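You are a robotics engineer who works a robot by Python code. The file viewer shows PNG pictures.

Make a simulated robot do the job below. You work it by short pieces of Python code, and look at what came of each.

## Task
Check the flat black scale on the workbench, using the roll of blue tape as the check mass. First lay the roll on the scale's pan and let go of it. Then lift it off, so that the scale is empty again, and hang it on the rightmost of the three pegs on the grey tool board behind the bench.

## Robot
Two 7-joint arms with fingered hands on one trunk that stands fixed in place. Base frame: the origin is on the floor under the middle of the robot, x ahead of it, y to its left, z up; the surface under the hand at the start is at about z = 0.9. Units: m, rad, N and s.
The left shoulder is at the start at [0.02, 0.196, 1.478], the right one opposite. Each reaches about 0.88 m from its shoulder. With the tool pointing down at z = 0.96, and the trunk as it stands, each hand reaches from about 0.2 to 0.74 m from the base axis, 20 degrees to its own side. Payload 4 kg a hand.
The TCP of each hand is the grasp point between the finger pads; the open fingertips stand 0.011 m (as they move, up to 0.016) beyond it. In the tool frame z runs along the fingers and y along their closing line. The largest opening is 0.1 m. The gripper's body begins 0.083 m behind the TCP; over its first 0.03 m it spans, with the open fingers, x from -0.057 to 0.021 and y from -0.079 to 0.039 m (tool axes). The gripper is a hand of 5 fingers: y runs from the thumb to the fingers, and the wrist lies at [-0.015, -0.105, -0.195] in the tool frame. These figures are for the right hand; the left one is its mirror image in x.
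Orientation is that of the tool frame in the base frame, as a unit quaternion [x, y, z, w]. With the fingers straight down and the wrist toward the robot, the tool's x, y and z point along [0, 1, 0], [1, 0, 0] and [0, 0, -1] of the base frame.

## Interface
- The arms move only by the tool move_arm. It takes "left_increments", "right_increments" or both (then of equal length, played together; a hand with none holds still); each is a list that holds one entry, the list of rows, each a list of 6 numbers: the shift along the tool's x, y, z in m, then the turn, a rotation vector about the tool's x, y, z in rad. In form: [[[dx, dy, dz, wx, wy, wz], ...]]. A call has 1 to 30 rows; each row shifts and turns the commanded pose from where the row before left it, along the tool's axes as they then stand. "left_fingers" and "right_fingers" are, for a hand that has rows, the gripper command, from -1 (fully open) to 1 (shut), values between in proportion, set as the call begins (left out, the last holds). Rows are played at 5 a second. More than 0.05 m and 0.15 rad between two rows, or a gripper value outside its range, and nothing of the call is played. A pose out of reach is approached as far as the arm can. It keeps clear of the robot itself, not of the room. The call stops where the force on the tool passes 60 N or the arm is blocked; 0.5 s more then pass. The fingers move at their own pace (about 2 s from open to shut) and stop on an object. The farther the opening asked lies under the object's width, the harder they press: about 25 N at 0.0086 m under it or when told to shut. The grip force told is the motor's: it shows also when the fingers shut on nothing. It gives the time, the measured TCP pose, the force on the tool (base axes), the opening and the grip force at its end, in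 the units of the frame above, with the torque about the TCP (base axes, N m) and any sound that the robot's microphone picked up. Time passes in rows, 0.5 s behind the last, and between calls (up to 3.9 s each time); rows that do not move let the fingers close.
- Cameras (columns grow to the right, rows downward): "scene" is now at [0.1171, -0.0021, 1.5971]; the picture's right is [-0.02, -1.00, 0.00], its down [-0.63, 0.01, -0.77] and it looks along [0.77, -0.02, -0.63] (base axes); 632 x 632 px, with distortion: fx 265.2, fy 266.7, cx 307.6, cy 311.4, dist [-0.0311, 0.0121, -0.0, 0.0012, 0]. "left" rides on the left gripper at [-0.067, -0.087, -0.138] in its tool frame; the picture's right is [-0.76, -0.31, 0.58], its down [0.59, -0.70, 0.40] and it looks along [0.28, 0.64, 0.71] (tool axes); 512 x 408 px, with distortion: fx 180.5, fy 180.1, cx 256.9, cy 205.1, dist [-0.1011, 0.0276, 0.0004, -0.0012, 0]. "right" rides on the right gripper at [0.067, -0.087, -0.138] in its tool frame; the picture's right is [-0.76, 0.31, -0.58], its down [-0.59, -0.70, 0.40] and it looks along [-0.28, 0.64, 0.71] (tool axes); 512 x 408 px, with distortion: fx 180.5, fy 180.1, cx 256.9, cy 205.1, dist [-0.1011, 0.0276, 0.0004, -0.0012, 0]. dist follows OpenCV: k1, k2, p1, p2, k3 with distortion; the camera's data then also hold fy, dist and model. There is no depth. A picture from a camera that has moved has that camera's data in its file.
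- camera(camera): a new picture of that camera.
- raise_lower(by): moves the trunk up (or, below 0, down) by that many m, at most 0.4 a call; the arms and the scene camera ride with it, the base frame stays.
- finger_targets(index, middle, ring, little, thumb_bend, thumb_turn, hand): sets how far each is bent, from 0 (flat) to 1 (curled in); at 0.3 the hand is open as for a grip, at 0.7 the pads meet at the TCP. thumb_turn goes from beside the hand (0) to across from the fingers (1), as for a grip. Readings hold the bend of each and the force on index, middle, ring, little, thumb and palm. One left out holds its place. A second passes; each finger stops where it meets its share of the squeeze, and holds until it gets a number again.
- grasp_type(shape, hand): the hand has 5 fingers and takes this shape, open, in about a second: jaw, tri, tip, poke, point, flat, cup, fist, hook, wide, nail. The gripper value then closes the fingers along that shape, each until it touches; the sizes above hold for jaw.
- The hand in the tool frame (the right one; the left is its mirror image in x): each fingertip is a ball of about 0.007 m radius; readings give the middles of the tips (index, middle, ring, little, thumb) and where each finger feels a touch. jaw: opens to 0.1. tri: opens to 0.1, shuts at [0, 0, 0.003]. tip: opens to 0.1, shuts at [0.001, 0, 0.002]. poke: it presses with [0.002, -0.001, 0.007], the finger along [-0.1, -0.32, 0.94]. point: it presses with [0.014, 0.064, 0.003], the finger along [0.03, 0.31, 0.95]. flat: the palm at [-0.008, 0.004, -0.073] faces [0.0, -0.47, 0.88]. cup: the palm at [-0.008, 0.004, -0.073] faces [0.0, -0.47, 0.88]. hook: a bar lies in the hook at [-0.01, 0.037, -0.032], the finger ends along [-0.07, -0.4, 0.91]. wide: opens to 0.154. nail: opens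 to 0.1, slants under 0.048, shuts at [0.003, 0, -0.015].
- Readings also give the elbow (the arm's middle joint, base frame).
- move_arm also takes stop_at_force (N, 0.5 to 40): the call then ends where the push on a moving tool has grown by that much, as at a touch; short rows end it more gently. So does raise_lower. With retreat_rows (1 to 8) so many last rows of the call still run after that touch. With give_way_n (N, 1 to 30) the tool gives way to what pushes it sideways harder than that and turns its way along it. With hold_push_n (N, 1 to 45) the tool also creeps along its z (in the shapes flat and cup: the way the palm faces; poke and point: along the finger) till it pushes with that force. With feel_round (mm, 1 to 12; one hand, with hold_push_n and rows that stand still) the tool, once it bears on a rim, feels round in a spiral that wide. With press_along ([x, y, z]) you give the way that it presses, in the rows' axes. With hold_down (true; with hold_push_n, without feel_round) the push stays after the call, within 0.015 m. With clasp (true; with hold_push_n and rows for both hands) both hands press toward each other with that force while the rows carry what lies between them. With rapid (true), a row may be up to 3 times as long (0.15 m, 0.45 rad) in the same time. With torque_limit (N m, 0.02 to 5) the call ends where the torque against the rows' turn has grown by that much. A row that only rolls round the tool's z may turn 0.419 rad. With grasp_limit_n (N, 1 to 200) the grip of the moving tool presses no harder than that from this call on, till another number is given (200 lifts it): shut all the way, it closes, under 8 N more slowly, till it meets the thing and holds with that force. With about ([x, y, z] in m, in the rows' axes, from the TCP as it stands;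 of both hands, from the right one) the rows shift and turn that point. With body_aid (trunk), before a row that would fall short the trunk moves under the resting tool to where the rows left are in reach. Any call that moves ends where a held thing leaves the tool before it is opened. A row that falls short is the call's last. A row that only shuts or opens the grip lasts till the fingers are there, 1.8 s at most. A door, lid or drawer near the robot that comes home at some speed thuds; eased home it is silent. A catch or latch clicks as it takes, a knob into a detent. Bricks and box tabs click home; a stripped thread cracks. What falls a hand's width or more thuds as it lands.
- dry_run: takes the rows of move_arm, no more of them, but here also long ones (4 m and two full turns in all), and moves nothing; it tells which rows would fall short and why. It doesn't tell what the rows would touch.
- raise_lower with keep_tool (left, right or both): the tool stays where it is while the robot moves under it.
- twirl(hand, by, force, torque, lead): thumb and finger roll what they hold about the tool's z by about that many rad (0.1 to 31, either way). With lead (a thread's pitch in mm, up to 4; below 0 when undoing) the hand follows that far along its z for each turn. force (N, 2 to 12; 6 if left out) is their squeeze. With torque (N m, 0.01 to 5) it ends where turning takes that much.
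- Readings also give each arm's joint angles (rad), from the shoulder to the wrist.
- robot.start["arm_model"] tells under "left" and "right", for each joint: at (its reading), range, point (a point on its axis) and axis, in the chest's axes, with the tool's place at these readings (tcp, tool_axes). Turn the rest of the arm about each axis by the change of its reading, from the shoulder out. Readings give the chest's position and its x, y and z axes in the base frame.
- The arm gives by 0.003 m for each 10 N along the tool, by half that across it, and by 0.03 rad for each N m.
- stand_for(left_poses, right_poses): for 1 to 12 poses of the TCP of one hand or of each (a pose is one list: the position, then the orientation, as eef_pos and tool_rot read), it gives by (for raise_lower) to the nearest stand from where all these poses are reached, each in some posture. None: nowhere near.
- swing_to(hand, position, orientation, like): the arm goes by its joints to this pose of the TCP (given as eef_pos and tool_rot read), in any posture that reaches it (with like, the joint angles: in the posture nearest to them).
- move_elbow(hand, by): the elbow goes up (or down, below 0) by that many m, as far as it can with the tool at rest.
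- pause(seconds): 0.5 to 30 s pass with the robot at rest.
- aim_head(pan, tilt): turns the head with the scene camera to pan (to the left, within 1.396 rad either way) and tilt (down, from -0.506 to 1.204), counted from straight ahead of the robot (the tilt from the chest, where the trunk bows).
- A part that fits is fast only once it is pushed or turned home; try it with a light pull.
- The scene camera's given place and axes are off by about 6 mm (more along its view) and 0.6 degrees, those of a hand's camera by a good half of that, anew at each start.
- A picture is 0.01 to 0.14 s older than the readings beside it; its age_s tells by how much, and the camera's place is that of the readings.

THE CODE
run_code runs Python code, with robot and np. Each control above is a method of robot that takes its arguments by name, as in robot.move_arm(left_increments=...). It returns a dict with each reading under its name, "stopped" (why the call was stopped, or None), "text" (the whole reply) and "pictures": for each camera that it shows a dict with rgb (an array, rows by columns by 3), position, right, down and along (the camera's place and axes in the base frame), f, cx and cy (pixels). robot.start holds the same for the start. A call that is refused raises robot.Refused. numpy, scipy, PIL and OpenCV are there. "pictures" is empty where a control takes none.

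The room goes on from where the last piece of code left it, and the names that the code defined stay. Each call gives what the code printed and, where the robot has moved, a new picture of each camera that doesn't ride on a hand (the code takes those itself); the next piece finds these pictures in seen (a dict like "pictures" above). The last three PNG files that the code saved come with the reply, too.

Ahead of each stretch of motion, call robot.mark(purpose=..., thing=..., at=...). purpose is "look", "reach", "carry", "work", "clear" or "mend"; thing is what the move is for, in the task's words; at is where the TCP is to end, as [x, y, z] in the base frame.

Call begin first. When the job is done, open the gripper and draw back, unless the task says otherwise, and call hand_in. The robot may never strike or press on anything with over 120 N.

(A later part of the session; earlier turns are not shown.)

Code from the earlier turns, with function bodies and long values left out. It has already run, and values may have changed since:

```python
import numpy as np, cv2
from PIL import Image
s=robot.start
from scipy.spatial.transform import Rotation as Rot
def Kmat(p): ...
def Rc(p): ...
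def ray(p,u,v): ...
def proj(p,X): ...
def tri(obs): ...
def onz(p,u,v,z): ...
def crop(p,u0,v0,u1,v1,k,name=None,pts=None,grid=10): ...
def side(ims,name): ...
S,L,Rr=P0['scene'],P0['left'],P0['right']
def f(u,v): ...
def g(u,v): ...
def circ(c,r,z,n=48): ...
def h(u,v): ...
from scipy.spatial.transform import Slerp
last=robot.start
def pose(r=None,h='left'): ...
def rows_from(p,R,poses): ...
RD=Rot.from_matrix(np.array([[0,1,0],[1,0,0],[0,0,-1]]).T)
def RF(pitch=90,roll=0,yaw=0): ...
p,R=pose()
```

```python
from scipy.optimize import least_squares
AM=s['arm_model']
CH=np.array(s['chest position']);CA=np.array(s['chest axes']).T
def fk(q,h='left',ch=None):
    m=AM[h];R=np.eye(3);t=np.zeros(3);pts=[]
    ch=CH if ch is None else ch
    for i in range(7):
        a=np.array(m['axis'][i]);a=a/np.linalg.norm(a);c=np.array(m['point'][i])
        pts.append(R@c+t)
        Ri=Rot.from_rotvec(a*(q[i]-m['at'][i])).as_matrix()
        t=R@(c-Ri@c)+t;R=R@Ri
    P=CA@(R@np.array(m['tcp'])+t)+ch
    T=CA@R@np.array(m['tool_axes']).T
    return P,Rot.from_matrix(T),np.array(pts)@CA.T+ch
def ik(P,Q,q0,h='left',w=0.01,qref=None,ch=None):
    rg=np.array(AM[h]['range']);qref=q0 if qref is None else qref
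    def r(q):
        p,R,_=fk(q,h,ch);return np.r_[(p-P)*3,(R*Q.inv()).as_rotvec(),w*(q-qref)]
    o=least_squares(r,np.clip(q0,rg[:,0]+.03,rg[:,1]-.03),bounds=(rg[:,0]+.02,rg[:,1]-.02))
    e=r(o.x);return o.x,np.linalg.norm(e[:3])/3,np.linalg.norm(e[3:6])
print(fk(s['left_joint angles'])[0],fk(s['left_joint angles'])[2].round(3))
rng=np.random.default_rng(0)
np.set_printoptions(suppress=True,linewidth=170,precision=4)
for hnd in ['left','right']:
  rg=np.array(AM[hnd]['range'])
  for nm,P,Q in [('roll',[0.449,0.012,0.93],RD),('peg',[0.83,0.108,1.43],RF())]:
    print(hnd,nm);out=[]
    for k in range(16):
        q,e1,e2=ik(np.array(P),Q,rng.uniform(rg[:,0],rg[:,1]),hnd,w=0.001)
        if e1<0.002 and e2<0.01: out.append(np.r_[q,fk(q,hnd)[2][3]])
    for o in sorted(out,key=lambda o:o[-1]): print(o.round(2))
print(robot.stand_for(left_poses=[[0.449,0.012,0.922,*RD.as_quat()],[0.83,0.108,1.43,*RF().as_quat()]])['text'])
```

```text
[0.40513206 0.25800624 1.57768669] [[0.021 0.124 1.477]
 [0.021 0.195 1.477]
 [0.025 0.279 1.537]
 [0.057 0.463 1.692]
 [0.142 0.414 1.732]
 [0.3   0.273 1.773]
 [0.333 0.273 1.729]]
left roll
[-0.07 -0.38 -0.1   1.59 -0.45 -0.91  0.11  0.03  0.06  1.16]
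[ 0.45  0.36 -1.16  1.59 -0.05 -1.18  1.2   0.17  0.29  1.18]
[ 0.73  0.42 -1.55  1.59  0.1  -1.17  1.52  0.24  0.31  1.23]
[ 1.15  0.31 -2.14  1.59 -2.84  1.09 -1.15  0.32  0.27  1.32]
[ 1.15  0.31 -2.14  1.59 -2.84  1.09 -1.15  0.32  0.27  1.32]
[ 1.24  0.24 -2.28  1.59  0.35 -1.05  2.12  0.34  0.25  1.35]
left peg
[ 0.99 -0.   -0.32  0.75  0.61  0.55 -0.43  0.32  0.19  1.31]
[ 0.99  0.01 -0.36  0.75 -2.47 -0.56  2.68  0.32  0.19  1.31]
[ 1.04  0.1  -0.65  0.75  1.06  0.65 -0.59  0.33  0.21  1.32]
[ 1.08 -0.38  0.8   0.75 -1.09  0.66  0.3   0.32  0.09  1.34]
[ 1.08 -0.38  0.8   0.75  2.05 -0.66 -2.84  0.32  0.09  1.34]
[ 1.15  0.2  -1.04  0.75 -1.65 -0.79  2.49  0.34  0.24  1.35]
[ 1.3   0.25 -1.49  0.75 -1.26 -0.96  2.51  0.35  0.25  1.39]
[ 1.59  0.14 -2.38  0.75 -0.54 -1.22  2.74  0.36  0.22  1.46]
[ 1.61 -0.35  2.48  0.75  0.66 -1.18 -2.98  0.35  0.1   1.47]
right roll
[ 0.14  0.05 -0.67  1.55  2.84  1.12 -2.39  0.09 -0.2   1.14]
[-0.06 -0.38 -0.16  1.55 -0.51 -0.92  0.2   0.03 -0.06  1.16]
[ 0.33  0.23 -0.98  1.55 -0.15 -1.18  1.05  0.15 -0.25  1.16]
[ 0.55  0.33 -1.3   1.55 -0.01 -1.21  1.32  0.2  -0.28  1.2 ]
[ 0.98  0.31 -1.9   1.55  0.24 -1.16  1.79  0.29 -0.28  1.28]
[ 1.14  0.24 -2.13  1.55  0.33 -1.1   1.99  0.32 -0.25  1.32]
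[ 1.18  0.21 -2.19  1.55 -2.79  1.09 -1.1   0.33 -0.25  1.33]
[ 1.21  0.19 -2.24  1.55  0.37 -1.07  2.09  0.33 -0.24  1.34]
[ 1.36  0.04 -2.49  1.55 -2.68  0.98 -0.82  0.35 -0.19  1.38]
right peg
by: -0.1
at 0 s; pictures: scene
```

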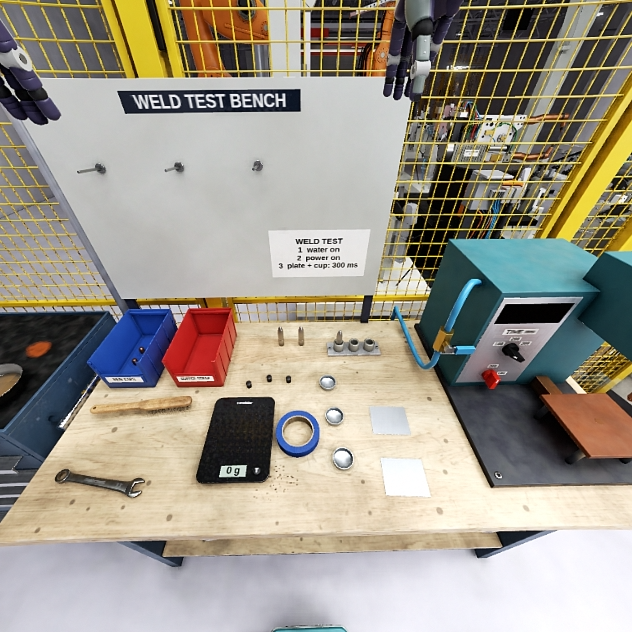

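```python
for ps in [[0.449,0.012,0.922,*RD.as_quat()],[0.465,0.16,0.94,*RD.as_quat()],[0.83,0.108,1.43,*RF().as_quat()],[0.82,0.108,1.43,*RF().as_quat()],[0.83,0.108,1.43,*RF(90,30).as_quat()],[0.83,0.108,1.43,*RF(90,60).as_quat()],[0.83,0.108,1.43,*RF(80,0).as_quat()]]:
    print(np.round(ps,2),robot.stand_for(left_poses=[[float(x) for x in ps]])['text'])
q0=np.array(s['left_joint angles'])
for ref in [[0.45,0.36,-1.16,1.59,-0.05,-1.18,1.2],[0.73,0.42,-1.55,1.59,0.1,-1.17,1.52],[0.2,0.2,-0.8,1.59,-0.2,-1.18,0.9]]:
    q1,e1,e2=ik(np.array([0.449,0.012,1.04]),RD,np.array(ref),w=0.003)
    print('target',q1.round(2),e1,e2)
    for t in np.linspace(0,1,9):
        P,Q,pts=fk(q0+(q1-q0)*t);print(P.round(3),Q.apply([0,0,1]).round(2),'elbow',pts[3].round(2),'wrist',pts[5].round(2))
```

```text
[0.45 0.01 0.92 0.71 0.71 0.   0.  ] by: 0.0
[0.46 0.16 0.94 0.71 0.71 0.   0.  ] by: 0.0
[0.83 0.11 1.43 0.5  0.5  0.5  0.5 ] by: -0.2
[0.82 0.11 1.43 0.5  0.5  0.5  0.5 ] by: -0.2
[0.83 0.11 1.43 0.61 0.35 0.61 0.35] by: -0.1
[0.83 0.11 1.43 0.68 0.18 0.68 0.18] by: -0.1
[0.83 0.11 1.43 0.54 0.54 0.45 0.45] by: -0.1
target [ 0.53  0.41 -1.1   1.89  0.08 -1.47  1.13] 2.0335519687868463e-06 2.531826269407464e-06
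[0.405 0.258 1.578] [ 0. -0. -1.] elbow [0.06 0.46 1.69] wrist [0.3  0.27 1.77]
[0.427 0.364 1.519] [ 0.01 -0.06 -1.  ] elbow [0.05 0.51 1.62] wrist [0.32 0.37 1.71]
[0.436 0.435 1.427] [-0.02 -0.1  -0.99] elbow [0.04 0.53 1.55] wrist [0.34 0.43 1.63]
[0.44  0.458 1.318] [-0.07 -0.14 -0.99] elbow [0.05 0.54 1.47] wrist [0.35 0.45 1.52]
[0.444 0.433 1.21 ] [-0.14 -0.15 -0.98] elbow [0.07 0.52 1.39] wrist [0.37 0.43 1.42]
[0.45  0.365 1.12 ] [-0.2  -0.13 -0.97] elbow [0.1  0.49 1.32] wrist [0.39 0.36 1.33]
[0.456 0.265 1.058] [-0.2  -0.08 -0.98] elbow [0.13 0.44 1.26] wrist [0.39 0.26 1.27]
[0.458 0.144 1.031] [-0.14 -0.03 -0.99] elbow [0.17 0.38 1.23] wrist [0.38 0.15 1.24]
[0.449 0.012 1.04 ] [ 0. -0. -1.] elbow [0.2  0.31 1.2 ] wrist [0.34 0.03 1.23]
target [ 0.85  0.5  -1.48  1.89  0.25 -1.41  1.45] 1.969828812435308e-06 2.244881865144299e-06
[0.405 0.258 1.578] [ 0. -0. -1.] elbow [0.06 0.46 1.69] wrist [0.3  0.27 1.77]
[0.424 0.366 1.519] [ 0.01 -0.09 -1.  ] elbow [0.04 0.51 1.63] wrist [0.32 0.37 1.71]
[0.431 0.432 1.426] [-0.01 -0.17 -0.99] elbow [0.04 0.53 1.55] wrist [0.33 0.43 1.63]
[0.438 0.447 1.317] [-0.07 -0.23 -0.97] elbow [0.05 0.54 1.48] wrist [0.36 0.45 1.52]
[0.447 0.411 1.212] [-0.14 -0.26 -0.96] elbow [0.08 0.53 1.41] wrist [0.38 0.42 1.42]
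[0.457 0.336 1.128] [-0.2  -0.23 -0.95] elbow [0.12 0.5  1.35] wrist [0.4  0.34 1.34]
[0.463 0.235 1.071] [-0.21 -0.16 -0.96] elbow [0.17 0.45 1.3 ] wrist [0.4  0.24 1.29]
[0.462 0.123 1.044] [-0.15 -0.07 -0.99] elbow [0.22 0.4  1.28] wrist [0.39 0.13 1.25]
[0.449 0.012 1.04 ] [ 0. -0. -1.] elbow [0.26 0.33 1.27] wrist [0.34 0.03 1.23]
target [ 0.27  0.22 -0.76  1.89 -0.11 -1.46  0.79] 1.988023477637922e-06 2.739681221916024e-06
[0.405 0.258 1.578] [ 0. -0. -1.] elbow [0.06 0.46 1.69] wrist [0.3  0.27 1.77]
[0.431 0.364 1.518] [ 0.03 -0.04 -1.  ] elbow [0.05 0.51 1.62] wrist [0.32 0.37 1.71]
[0.443 0.437 1.425] [ 0.   -0.06 -1.  ] elbow [0.05 0.53 1.53] wrist [0.34 0.43 1.62]
[0.446 0.464 1.312] [-0.05 -0.08 -1.  ] elbow [0.05 0.54 1.44] wrist [0.35 0.45 1.51]
[0.447 0.443 1.2  ] [-0.12 -0.08 -0.99] elbow [0.06 0.52 1.36] wrist [0.37 0.43 1.41]
[0.448 0.377 1.105] [-0.17 -0.07 -0.98] elbow [0.08 0.47 1.28] wrist [0.38 0.37 1.32]
[0.451 0.275 1.041] [-0.18 -0.04 -0.98] elbow [0.1  0.41 1.22] wrist [0.38 0.27 1.25]
[0.453 0.149 1.018] [-0.12 -0.01 -0.99] elbow [0.12 0.34 1.18] wrist [0.37 0.15 1.22]
[0.449 0.012 1.04 ] [ 0. -0. -1.] elbow [0.13 0.25 1.16] wrist [0.34 0.03 1.23]
at 0 s; pictures: scene
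```

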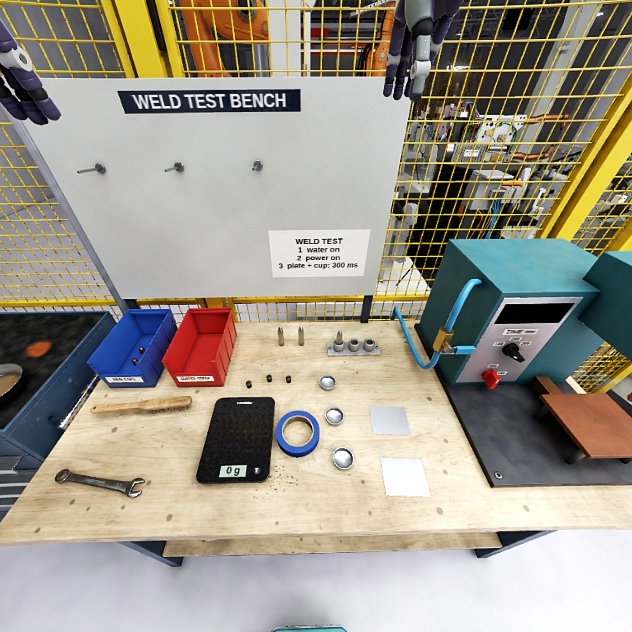

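```python
p,R=pose()
def bez(P,n):
    P=[np.array(x,float) for x in P];out=[]
    for t in np.linspace(0,1,n+1)[1:]:
        Q=P
        while len(Q)>1: Q=[a+(b-a)*t for a,b in zip(Q[:-1],Q[1:])]
        out.append(Q[0])
    return out
goal=np.array([0.449,0.012,1.04])
for c in [[0.43,0.26,1.25],[0.43,0.35,1.25],[0.43,0.45,1.25],[0.43,0.6,1.25],[0.35,0.35,1.25],[0.55,0.35,1.25],[0.55,0.2,1.35],[0.44,0.7,1.25]]:
    way=[(x,RD) for x in bez([p,c,goal],20)]+[([0.449,0.012,0.922],RD)]
    print(c,robot.dry_run(left_increments=[rows_from(p,R,way)])['text'].split('\n')[0])
```

```text
[0.43, 0.26, 1.25] left hand would fall short: row 15, 16, 17, 18, 19, 20, 21 (row 15: joint 1, 2 at its end (1 is at the shoulder); short by 0.01 m and 0.0 rad; another posture of the arm reaches the last pose; with body_aid the robot looks for a place from which the rows are in reach)
[0.43, 0.35, 1.25] left hand would fall short: row 16, 17, 18, 19, 20, 21 (row 16: joint 1, 2 at its end (1 is at the shoulder); short by 0.019 m and 0.0 rad; another posture of the arm reaches the last pose; with body_aid the robot looks for a place from which the rows are in reach)
[0.43, 0.45, 1.25] left hand would fall short: row 17, 18, 19, 20, 21 (row 17: joint 1, 2 at its end (1 is at the shoulder); short by 0.039 m and 0.0 rad; another posture of the arm reaches the last pose; with body_aid the robot looks for a place from which the rows are in reach)
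[0.43, 0.6, 1.25] every row is in reach
[0.35, 0.35, 1.25] left hand would fall short: row 16, 17, 18, 19, 20, 21 (row 16: joint 1, 2 at its end (1 is at the shoulder); short by 0.018 m and 0.0 rad; another posture of the arm reaches the last pose; with body_aid the robot looks for a place from which the rows are in reach)
[0.55, 0.35, 1.25] left hand would fall short: row 16, 17, 18, 19, 20, 21 (row 16: joint 1, 2 at its end (1 is at the shoulder); short by 0.027 m and 0.0 rad; another posture of the arm reaches the last pose; with body_aid the robot looks for a place from which the rows are in reach)
[0.55, 0.2, 1.35] left hand would fall short: row 15, 16, 17, 18, 19, 20, 21 (row 15: joint 1, 2 at its end (1 is at the shoulder); short by 0.011 m and 0.0 rad; another posture of the arm reaches the last pose; with body_aid the robot looks for a place from which the rows are in reach)
[0.44, 0.7, 1.25] every row is in reach
at 0 s; pictures: scene
```

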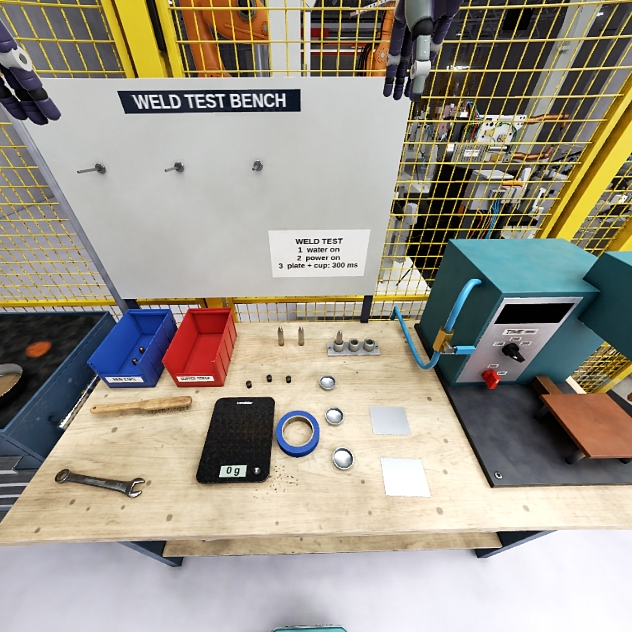

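```python
for c in [[0.43,0.6,1.25],[0.43,0.55,1.3]]:
  first=[(x,RD) for x in bez([p,c,goal],14)]+[([0.449,0.012,0.922],RD),([0.449,0.012,0.98],RD),([0.465,0.16,0.98],RD),([0.465,0.16,0.94],RD),([0.48,0.16,1.05],RD)]
  for roll in [0,20,40]:
    way=first+[([0.6,0.13,1.3],RF(55,roll*.6)),([0.72,0.108,1.44],RF(90,roll)),([0.78,0.108,1.44],RF(90,roll)),([0.81,0.108,1.44],RF(90,roll)),([0.83,0.108,1.44],RF(90,roll)),([0.83,0.108,1.42],RF(90,roll)),([0.85,0.108,1.42],RF(90,roll))]
    print(c,roll,len(way),robot.dry_run(left_increments=[rows_from(p,R,way)])['text'].split('\n')[0])
```

```text
[0.43, 0.6, 1.25] 0 26 every row is in reach
[0.43, 0.6, 1.25] 20 26 every row is in reach
[0.43, 0.6, 1.25] 40 26 every row is in reach
[0.43, 0.55, 1.3] 0 26 left hand would fall short: row 12, 13, 14, 15, 16, 17, 18, 19, 20, 21, 22, 23, 24, 25, 26 (row 12: joint 1, 2 at its end (1 is at the shoulder); short by 0.019 m and 0.0 rad; another posture of the arm reaches the last pose; with body_aid the robot looks for a place from which the rows are in reach)
[0.43, 0.55, 1.3] 20 26 left hand would fall short: row 12, 13, 14, 15, 16, 17, 18, 19, 20, 21, 22, 23, 24, 25, 26 (row 12: joint 1, 2 at its end (1 is at the shoulder); short by 0.019 m and 0.0 rad; another posture of the arm reaches the last pose; with body_aid the robot looks for a place from which the rows are in reach)
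[0.43, 0.55, 1.3] 40 26 left hand would fall short: row 12, 13, 14, 15, 16, 17, 18, 19, 20, 21, 22, 23, 24, 25, 26 (row 12: joint 1, 2 at its end (1 is at the shoulder); short by 0.019 m and 0.0 rad; another posture of the arm reaches the last pose; with body_aid the robot looks for a place from which the rows are in reach)
at 0 s; pictures: scene
```

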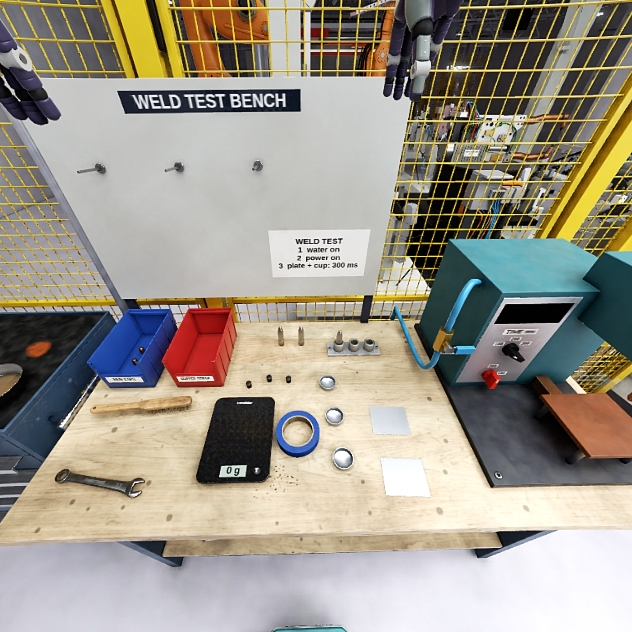

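```python
def show(r,h='left'):
    global last
    last=r
    print('stopped:',r['stopped'],'t',r['time_s'])
    for k in r:
        if k.startswith(h) or 'sound' in k or 'chest position' in k: print('  ',k,r[k])
    return r
def resample(pts,n,ease=True):
    pts=np.array(pts);d=np.r_[0,np.cumsum(np.linalg.norm(np.diff(pts,axis=0),axis=1))]
    w=np.ones(n)
    if ease and n>=6: w[:2]=[.4,.8];w[-3:]=[.85,.6,.3]
    u=np.cumsum(w)/w.sum()*d[-1]
    return np.array([np.interp(u,d,pts[:,i]) for i in range(3)]).T
p,R=pose()
goal=np.array([0.449,0.013,1.01])
path=resample([p]+bez([p,[0.43,0.66,1.26],[0.449,0.10,1.13],goal],200),21)
for c1,c2 in [([0.43,0.55,1.38],[0.44,0.35,1.12]),([0.43,0.5,1.38],[0.44,0.42,1.15]),([0.43,0.52,1.38],[0.44,0.48,1.15])]:
    path=resample([p]+bez([p,c1,c2,goal],200),21)
    rows=rows_from(p,R,[(x,RD) for x in path])
    print(path[:,1].max(),np.linalg.norm(np.array(rows)[:,:3],axis=1).max(),robot.dry_run(left_increments=[rows])['text'].split('\n')[0])
path=resample([p]+bez([p,[0.43,0.52,1.38],[0.44,0.48,1.15],goal],200),21)
rows=rows_from(p,R,[(x,RD) for x in path])
if 'every row' in robot.dry_run(left_increments=[rows])['text'] and np.linalg.norm(np.array(rows)[:,:3],axis=1).max()<0.05:
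    robot.mark(purpose='reach',thing='roll of blue tape',at=[0.449,0.013,0.925])
    show(robot.grasp_type(shape='wide',hand='left'))
    show(robot.move_arm(left_increments=[rows]))
    L1=robot.camera(camera='left')['pictures']['left']
    Image.fromarray(L1['rgb']).resize((1280,1020),Image.BICUBIC).save('left.png')
```

```text
0.3994771086550094 0.043483308230514904 every row is in reach
0.3942158106409397 0.04319615803312367 every row is in reach
0.41844622185472713 0.04526072176041312 every row is in reach
stopped: None t 0.9
   left_eef_pos [0.404, 0.2592, 1.5788]
   left_tool_rot [0.707, 0.707, 0.0, 0.0]
   left_ft_force [0.1, -0.5, -0.8]
   left_moment [0.01, 0.01, -0.04]
   left_grip_width 0.1517
   left_grip_force 0.1
   left_shape wide
   left_bend [0.11, 0.15, 0.13, 0.0, 0.0, 1.0]
   left_finger forces [0.0, 0.0, 0.0, 0.0, 0.0, 0.0]
   left_fingertips [[-0.0058, 0.0823, -0.019], [0.011, 0.0818, -0.0139], [0.0277, 0.0814, -0.016], [0.0461, 0.073, -0.0376], [-0.0008, -0.0845, -0.0131]]
   left_joint angles [-0.052, 2.197, 0.665, 1.983, 1.958, -1.274, 0.756]
   left_elbow [0.0547, 0.4615, 1.6904]
   chest position [0.002, -0.0006, 1.4768]
stopped: None t 5.7
   left_eef_pos [0.4495, 0.012, 1.0103]
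   left_tool_rot [0.707, 0.707, 0.0, 0.0]
   left_ft_force [0.2, -0.7, 0.7]
   left_moment [-0.04, -0.03, 0.01]
   left_grip_width 0.1527
   left_grip_force 0.0
   left_shape wide
   left_bend [0.11, 0.13, 0.09, 0.0, 0.0, 1.0]
   left_finger forces [0.0, 0.0, 0.0, 0.1, 0.0, 0.1]
   left_fingertips [[-0.0061, 0.0824, -0.0193], [0.0105, 0.0844, -0.0156], [0.0278, 0.0854, -0.02], [0.0472, 0.0758, -0.0425], [0.0007, -0.0845, -0.0138]]
   left_joint angles [0.258, 0.234, -0.785, 1.813, -0.12, -1.379, 0.829]
   left_elbow [0.13, 0.2546, 1.1544]
   left joints allow a turn about the tool's z of [4.014, -1.047]
   chest position [0.0019, 0.0004, 1.4753]
at 6 s; pictures: scene, left.png
```

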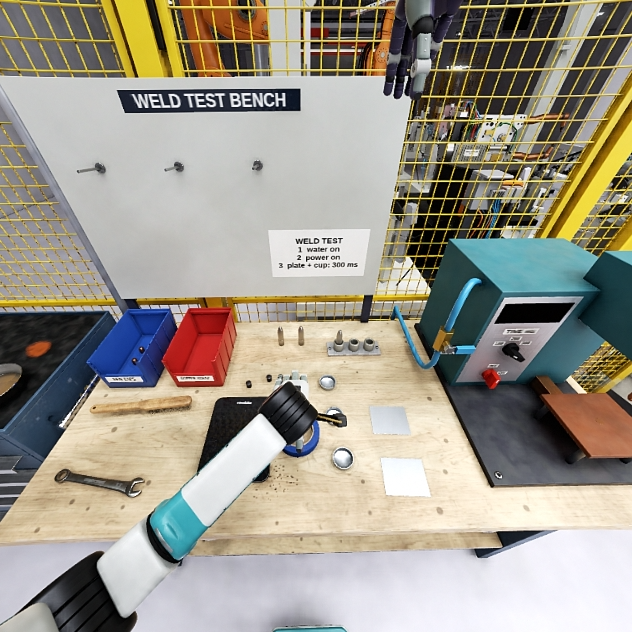

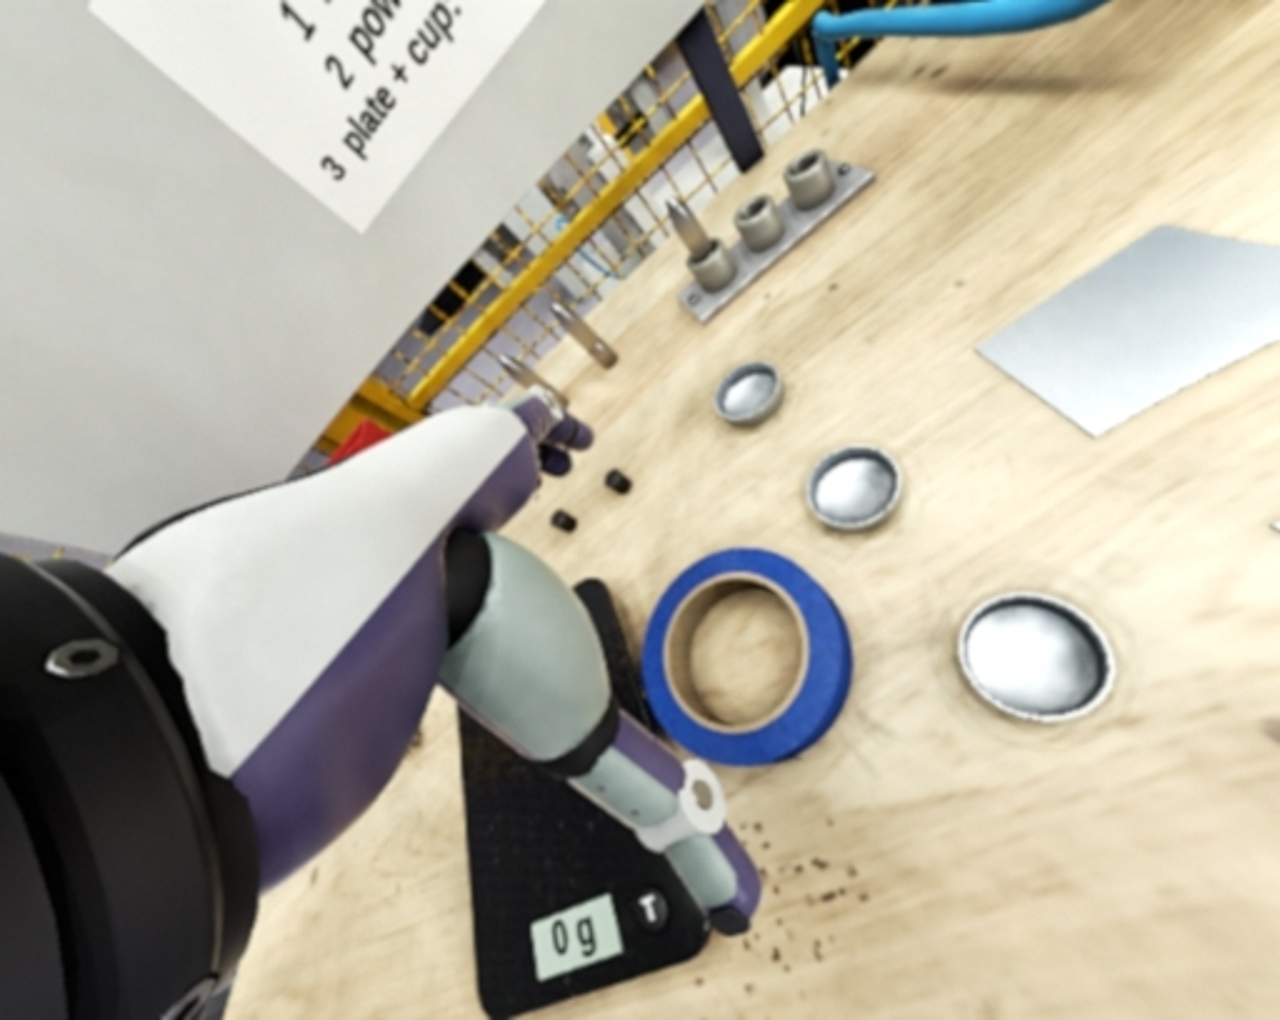

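```python
print({k:v for k,v in L1.items() if k!='rgb'})
feat={'cap2':((538,757),(896,546),(237,611),(564,521)),'cap3':((577,758),(929,527),(274,636),(617,481)),
 'cup1':((654,764),(999,490),(341,686),(749,392)),'cup2':((669,831),(1064,537),(293,762),(855,487)),'cup3':((686,915),(1145,594),(231,860),(1036,657)),
 'plateTL':((738,813),(1113,483),(379,771),(974,349)),'plateTR':((808,814),(1187,443),(432,807),(1164,224)),'plateBL':((746,868),(1166,523),(338,828),(1095,437)),
 'signBL':((546,555),(788,391),(375,434),(362,234)),'signTL':((537,461),(749,325),(395,366),(89,10))}
for n,(a,b,c,d) in feat.items():
    print(n,tri([(S,*g(*a)),(L,*f(*b)),(Rr,*f(*c)),(L1,*f(*d))]),tri([(L,*f(*b)),(L1,*f(*d))]))
print('btn',tri([(S,256.2,470.3),(L,404.6,276),(L1,*f(651,910))]))
print('dispTL',tri([(S,220.5,465.3),(L,379.5,284.3),(L1,*f(531,920))]))
print('dispBR',tri([(S,245.2,476.2),(L,400.5,283.7),(L1,*f(623,952))]))
c0=np.array([0.449,0.019])
pts=np.vstack([proj(L1,circ(c0,r,z)) for r,z in [(0.056,0.935),(0.038,0.935),(0.056,0.911),(0.038,0.911)]])
crop(L1,245,205,355,320,9,'a.png',pts)
```

```text
{'position': array([ 0.3645, -0.0537,  1.1467]), 'right': array([-0.3064, -0.7561, -0.5782]), 'down': array([-0.702 ,  0.5898, -0.3992]), 'along': array([ 0.6429,  0.2836, -0.7116]), 'f': 180.5, 'cx': 256.9, 'cy': 205.1, 'fy': 180.1, 'dist': array([-0.1011,  0.0276,  0.0004, -0.0012,  0.    ]), 'model': 'radial', 'age_s': 0.098}
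cap2 (array([0.625 , 0.1089, 0.9147]), [0.0029, 0.0004, 0.0031, 0.0022]) (array([0.6256, 0.1085, 0.9118]), [0.0002, 0.0002])
cap3 (array([0.62  , 0.0484, 0.9166]), [0.0035, 0.0002, 0.003, 0.0024]) (array([0.6207, 0.0482, 0.9134]), [0.0006, 0.0006])
cup1 (array([ 0.6058, -0.0701,  0.9166]), [0.0037, 0.0007, 0.0038, 0.0036]) (array([ 0.6092, -0.0725,  0.9092]), [0.0002, 0.0002])
cup2 (array([ 0.4953, -0.0801,  0.9184]), [0.0045, 0.0002, 0.005, 0.0034]) (array([ 0.4967, -0.0826,  0.9099]), [0.0005, 0.0005])
cup3 (array([ 0.3851, -0.0894,  0.9238]), [0.0036, 0.0009, 0.0038, 0.0028]) (array([ 0.3846, -0.0911,  0.9168]), [0.0016, 0.0016])
plateTL (array([ 0.5287, -0.1851,  0.9046]), [0.0033, 0.0029, 0.0034, 0.0021]) (array([ 0.526 , -0.1842,  0.9062]), [0.0016, 0.0016])
plateTR (array([ 0.5194, -0.2806,  0.9108]), [0.0056, 0.0011, 0.0032, 0.0035]) (array([ 0.5235, -0.2875,  0.8993]), [0.0003, 0.0003])
plateBL (array([ 0.4484, -0.1788,  0.9076]), [0.003, 0.0023, 0.004, 0.002]) (array([ 0.4486, -0.182 ,  0.9016]), [0.0017, 0.0017])
signBL (array([0.8696, 0.0981, 1.126 ]), [0.004, 0.0022, 0.0037, 0.0026]) (array([0.8689, 0.0971, 1.1238]), [0.0007, 0.0007])
signTL (array([0.867 , 0.0971, 1.2858]), [0.0055, 0.0006, 0.0037, 0.0034]) (array([0.8696, 0.0975, 1.2836]), [0.0014, 0.0014])
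btn (array([0.36  , 0.1134, 0.9242]), [0.0014, 0.0011, 0.0007])
dispTL (array([0.3739, 0.1986, 0.9217]), [0.0007, 0.0008, 0.0005])
dispBR (array([0.3476, 0.1385, 0.9214]), [0.0028, 0.0028, 0.0004])
at 6 s; pictures: a.png
```

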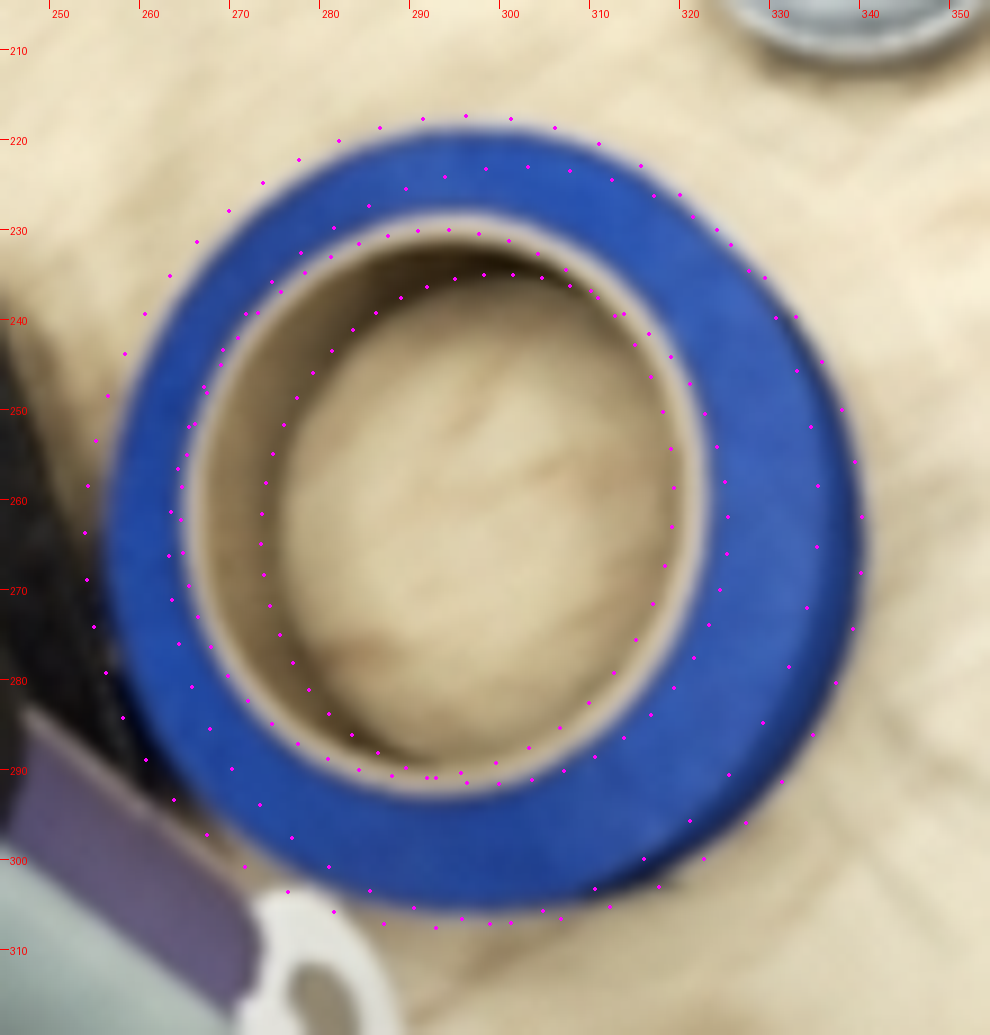

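```python
from scipy.ndimage import map_coordinates
def adj(p,e):
    q=dict(p);R=Rc(p);R2=R@Rot.from_rotvec(e[3:]).as_matrix()
    q['position']=np.array(p['position'])+R@e[:3];q['right'],q['down'],q['along']=R2.T;return q
def blue(p):
    a=p['rgb'].astype(float);return a[...,2]-a[...,0]
def inner_edge(p,c,rmax,n=60):
    B=blue(p);out=[]
    for a in np.linspace(0,2*np.pi,n,endpoint=False):
        t=np.arange(0,rmax,.1);u=c[0]+t*np.cos(a);v=c[1]+t*np.sin(a)
        b=map_coordinates(B,[v,u],order=1)
        if b.max()<50: continue
        k=np.argmax(b>40);lo=b[max(0,k-25)];hi=b[k:k+30].max();th=(lo+hi)/2
        k=max(0,k-25)+np.argmax(b[max(0,k-25):]>th);out.append((u[k],v[k]))
    return np.array(out)
views={'S':(S,'scene'),'L':(L,'left'),'R':(Rr,'right'),'L1':(L1,'left')}
edges={'S':inner_edge(S,(297.4,430.4),25),'L':inner_edge(L,(410.6,238.7),22),'R':inner_edge(Rr,(73.5,305.7),30),'L1':inner_edge(L1,(294,261),45)}
obs={}
for n,(a,b,c,d) in feat.items(): obs[n]={'S':g(*a),'L':f(*b),'R':f(*c),'L1':f(*d)}
obs['btn']={'S':(256.2,470.3),'L':(404.6,276),'L1':f(651,910)}
obs['dispTL']={'S':(220.5,465.3),'L':(379.5,284.3),'L1':f(531,920)}
obs['pegb']={'S':(257.6,165.3),'L':(272,94.2),'R':(168,94.3)}
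obs['pegt']={'S':(252.4,168.7),'L':(281.4,99.4),'R':(143.6,102.6)}
obs['peg2b']={'S':(178.5,166.6),'L':(224,138.7),'R':(76.3,16.5)}
obs['peg2t']={'S':(165,170),'L':(227.1,149.3),'R':(14.5,0.5)}
for n,a,b,c in [('cap1',(497,768),(873,574),(183,600)),('plateBR',(822,869),(1255,482),(401,859)),('signTR',(741,458),(928,178),(598,517)),('signBR',(728,551),(942,271),(546,557)),('titleTR',(601,178),(689,22),(606,174)),('titleBR',(602,222),(708,66),(580,217)),('logo',(490,805),(897,607),(129,642))]:
    obs[n]={'S':g(*a),'L':f(*b),'R':f(*c)}
def bundle():
    names=list(obs);X0=np.array([tri([(views[v][0],*uv) for v,uv in obs[n].items()])[0] for n in names])
    ci={'scene':0,'left':1,'right':2}
    sig=np.array([[.004,.004,.006,.006,.006,.006],[.002,.002,.003,.0035,.0035,.0035],[.002,.002,.003,.0035,.0035,.0035]])
    def res(x):
        E=x[:18].reshape(3,6);rl=x[18:22];X=x[22:].reshape(-1,3)
        V={k:adj(p,E[ci[c]]) for k,(p,c) in views.items()}
        r=[(E/sig).ravel()]
        for k in V:
            idx=[i for i,n in enumerate(names) if k in obs[n]]
            if idx: r.append(((proj(V[k],X[idx])-np.array([obs[names[i]][k] for i in idx]))/0.5).ravel())
        for k,e in edges.items():
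            p=V[k];xy=cv2.undistortPointsIter(e.reshape(-1,1,2),Kmat(p),np.array(p['dist']),None,None,(3,50,1e-10))[:,0]
            d=np.c_[xy,np.ones(len(xy))]@Rc(p).T;t=(rl[2]-p['position'][2])/d[:,2];P=p['position']+d*t[:,None]
            r.append((np.linalg.norm(P[:,:2]-rl[:2],axis=1)-rl[3])/t*p['f']/1.0)
        return np.concatenate(r)
    o=least_squares(res,np.r_[np.zeros(18),0.449,0.019,0.93,0.041,X0.ravel()],loss='soft_l1',x_scale=0.005)
    x=o.x;E=x[:18].reshape(3,6)
    print('rms',np.sqrt((res(x)**2).mean()));print(E);print('roll',x[18:22])
    sd=np.sqrt(np.diag(np.linalg.inv(o.jac.T@o.jac)));print('sd roll',sd[18:22])
    X=dict(zip(names,x[22:].reshape(-1,3)))
    for n in names: print(n,X[n])
    return {c:E[i] for c,i in ci.items()},x[18:22],X
E,rl,X=bundle()
L1a=adj(L1,E['left'])
pts=np.vstack([proj(L1a,circ(rl[:2],r,z)) for r,z in [(0.056,rl[2]),(rl[3],rl[2]),(0.056,rl[2]-.025),(0.038,rl[2]-.025)]])
crop(L1,245,205,355,320,9,'a.png',pts)
```

```text
rms 0.4234884042532709
[[-0.0028  0.0005  0.0076 -0.009  -0.0004  0.0013]
 [ 0.0003  0.001   0.0019 -0.0012 -0.0003  0.0007]
 [ 0.0027  0.0001 -0.0022 -0.0002  0.0013 -0.0011]]
roll [0.4506 0.0201 0.9267 0.0414]
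sd roll [0.0024 0.0019 0.0025 0.0002]
cap2 [0.625  0.1101 0.9098]
cap3 [0.6201 0.0497 0.9114]
cup1 [ 0.6065 -0.0701  0.91  ]
cup2 [ 0.4957 -0.0804  0.9101]
cup3 [ 0.3836 -0.0898  0.916 ]
plateTL [ 0.5298 -0.1847  0.8977]
plateTR [ 0.5211 -0.282   0.9016]
plateBL [ 0.449  -0.1791  0.8994]
signBL [0.8699 0.099  1.1211]
signTL [0.8687 0.0987 1.2805]
btn [0.3594 0.1156 0.9206]
dispTL [0.374  0.2019 0.9174]
pegb [0.8702 0.1102 1.45  ]
pegt [0.7928 0.1103 1.4584]
peg2b [0.8702 0.31   1.4508]
peg2t [0.792  0.3095 1.4578]
cap1 [0.6039 0.1701 0.9124]
plateBR [ 0.4443 -0.2791  0.8985]
signTR [ 0.8708 -0.2012  1.2801]
signBR [ 0.8693 -0.2017  1.1218]
titleTR [ 0.8723 -0.0004  1.5992]
titleBR [ 0.8734 -0.0003  1.561 ]
logo [0.5352 0.1704 0.9223]
at 6 s; pictures: a.png
```

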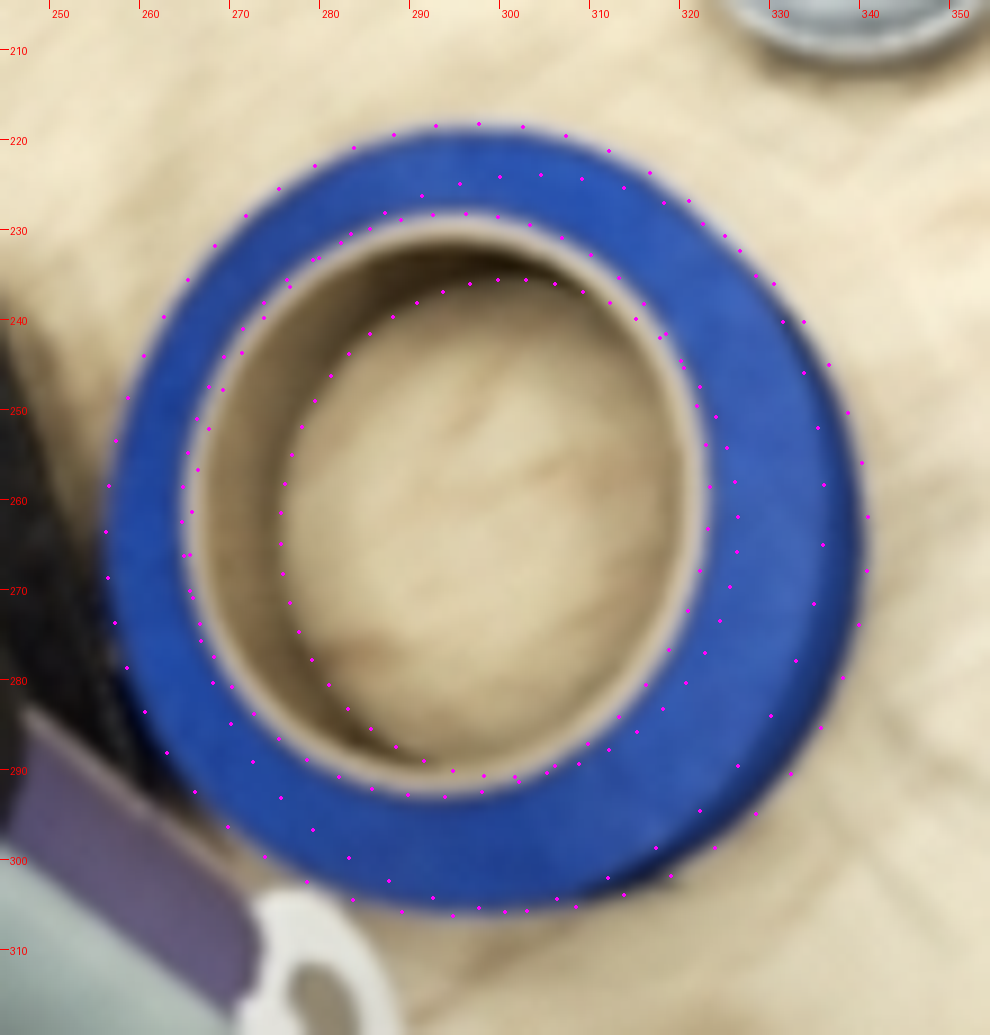

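```python
def line(goal,Q=None,n=None,step=0.03,via=None):
    p,R=pose();Q=R if Q is None else Q;goal=np.array(goal,float)
    pts=[p]+bez([p]+(via or [])+[goal],200)
    d=np.linalg.norm(np.diff(np.array(pts),axis=0),axis=1).sum()
    n=n or max(1,int(np.ceil(d/step)))
    path=resample(pts,n)
    sl=Slerp([0,1],Rot.concatenate([R,Q]))
    return rows_from(p,R,[(x,sl((i+1)/n)) for i,x in enumerate(path)])
def gv(w): return float(1-2*w/0.154)
def snap(name='left.png'):
    p=robot.camera(camera='left')['pictures']['left']
    Image.fromarray(p['rgb']).resize((1280,1020),Image.BICUBIC).save(name);return p
robot.mark(purpose='reach',thing='roll of blue tape',at=[0.4505,0.0147,0.912])
show(robot.move_arm(left_increments=[line([0.4505,0.0147,0.912],RD,n=6)],left_fingers=gv(0.138)))
if last['stopped'] is None and abs(last['left_ft_force'][2])<3:
    show(robot.move_arm(left_increments=[[[0]*6]],left_fingers=gv(0.094),grasp_limit_n=20))
L2=snap()
```

```text
stopped: None t 7.7
   left_eef_pos [0.4507, 0.0161, 0.911]
   left_tool_rot [0.707, 0.707, 0.0, 0.0]
   left_ft_force [-0.8, -0.9, -0.2]
   left_moment [0.02, 0.01, -0.04]
   left_grip_width 0.1375
   left_grip_force 0.0
   left_shape wide
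   left_bend [0.18, 0.19, 0.16, 0.05, 0.01, 1.0]
   left_finger forces [0.0, 0.0, 0.0, 0.0, 0.0, 0.0]
   left_fingertips [[-0.0064, 0.0752, -0.0137], [0.01, 0.0757, -0.0097], [0.0277, 0.0772, -0.0125], [0.0448, 0.0706, -0.0351], [0.0002, -0.0771, -0.0088]]
   left_joint angles [0.22, 0.208, -0.817, 1.522, -0.197, -1.087, 0.916]
   left_elbow [0.1138, 0.2475, 1.152]
   left joints allow a turn about the tool's z of [2.618, -0.873]
   chest position [0.0009, -0.0003, 1.4781]
stopped: stopped in row 1 (left hand): the held thing left the tool; the commanded pose is now the measured one t 9.2
   left_eef_pos [0.4505, 0.0148, 0.9136]
   left_tool_rot [0.707, 0.707, 0.001, 0.0]
   left_ft_force [-0.6, 0.5, 0.9]
   left_mean force [-0.19, 0.06, 0.55]
   left_moment [-0.03, -0.1, -0.04]
   left_grip_width 0.1114
   left_grip_force 9.5
   left_shape wide
   left_bend [0.29, 0.29, 0.29, 0.31, 0.08, 1.0]
   left_finger forces [3.2, 0.6, 1.7, 0.1, 5.6, 0.0]
   left_fingertips [[-0.0061, 0.0588, -0.0021], [0.0107, 0.0598, 0.0007], [0.0276, 0.0591, -0.0001], [0.0423, 0.0534, -0.0211], [-0.0004, -0.0632, 0.0002]]
   left_touch [[-0.0066, 0.0511, -0.0128], [0.0088, 0.0521, -0.0138], [0.027, 0.0488, -0.0132], None, [0.0011, -0.0572, -0.0024]]
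   left_joint angles [0.22, 0.209, -0.817, 1.524, -0.199, -1.087, 0.916]
   left_elbow [0.1141, 0.246, 1.1495]
   left joints allow a turn about the tool's z of [2.618, -0.698]
   chest position [0.0008, -0.0004, 1.4781]
at 9 s; pictures: scene, left.png
```

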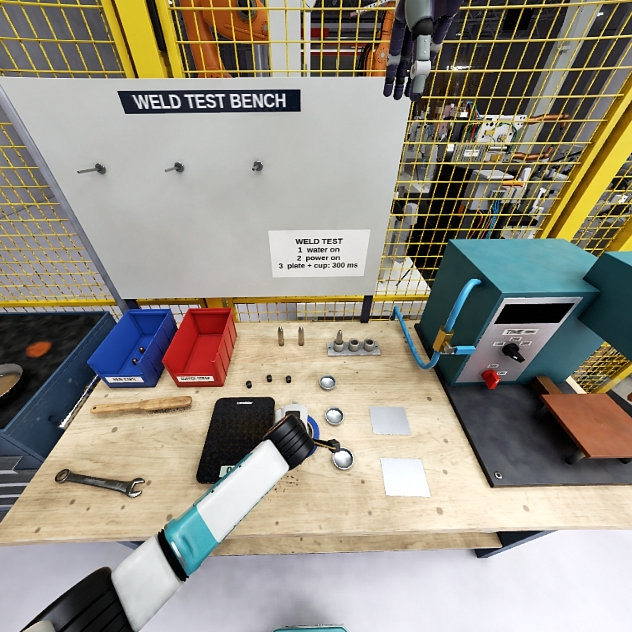

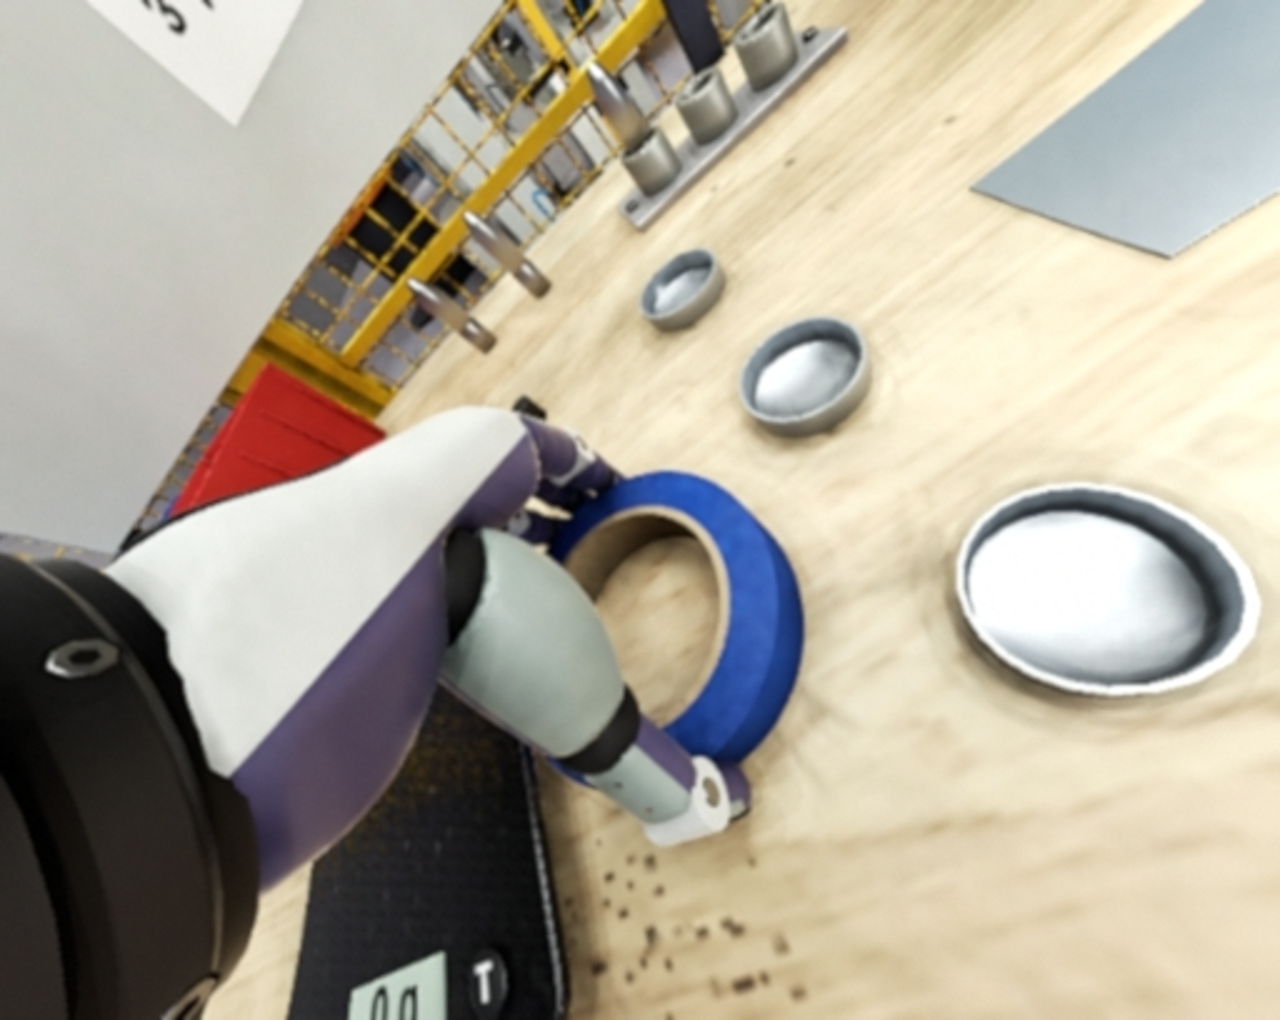

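```python
print(last['text'])
L2a=adj(L2,E['left'])
pts=np.vstack([proj(L2a,circ(rl[:2],r,z)) for r,z in [(0.0555,rl[2]),(rl[3],rl[2]),(0.0555,rl[2]-.025),(0.038,rl[2]-.025)]])
crop(L2,200,165,335,340,6,'a.png',pts)
```

```text
time_s: 9.2
left_eef_pos: [0.4505, 0.0148, 0.9136]
left_tool_rot: [0.707, 0.707, 0.001, 0.0]
left_ft_force: [-0.6, 0.5, 0.9]
left_mean force: [-0.19, 0.06, 0.55]
left_moment: [-0.03, -0.1, -0.04]
left_grip_width: 0.1114
left_grip_force: 9.5
left_shape: wide
left_bend: [0.29, 0.29, 0.29, 0.31, 0.08, 1.0]
left_finger forces: [3.2, 0.6, 1.7, 0.1, 5.6, 0.0]
left_fingertips: [[-0.0061, 0.0588, -0.0021], [0.0107, 0.0598, 0.0007], [0.0276, 0.0591, -0.0001], [0.0423, 0.0534, -0.0211], [-0.0004, -0.0632, 0.0002]]
left_touch: [[-0.0066, 0.0511, -0.0128], [0.0088, 0.0521, -0.0138], [0.027, 0.0488, -0.0132], -, [0.0011, -0.0572, -0.0024]]
left_joint angles: [0.22, 0.209, -0.817, 1.524, -0.199, -1.087, 0.916]
left_elbow: [0.1141, 0.246, 1.1495]
right_eef_pos: [0.6019, -0.1422, 1.5934]
right_tool_rot: [0.707, 0.707, 0.001, 0.0]
right_ft_force: [0.3, -0.4, 0.6]
right_mean force: [-0.12, 0.03, 0.06]
right_moment: [0.04, -0.01, 0.02]
right_grip_width: 0.1
right_grip_force: 0.0
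right_shape: jaw
right_bend: [0.3, 0.3, 0.3, 0.3, 0.3, 0.98]
right_finger forces: [0.0, 0.0, 0.1, 0.1, 0.1, 0.0]
right_fingertips: [[0.0062, 0.0547, 0.0009], [-0.0113, 0.0571, 0.0038], [-0.0277, 0.0567, 0.0], [-0.0426, 0.0534, -0.021], [-0.0003, -0.0586, 0.0033]]
right_joint angles: [2.157, 0.536, -1.578, 1.264, -1.609, 1.518, -2.412]
right_elbow: [0.2808, -0.3444, 1.6489]
left joints allow a turn about the tool's z of: [2.618, -0.698]
trunk travel left (down, up): [-0.675, 0.072]
chest position: [0.0008, -0.0004, 1.4781]
chest axes: [[1.0, 0.0001, -0.0015], [-0.0001, 1.0, 0.0001], [0.0015, -0.0001, 1.0]]
head pan, tilt: [-0.023, 0.684]
stopped in row 1 (left hand): the held thing left the tool; the commanded pose is now the measured one
at 9 s; pictures: a.png
```

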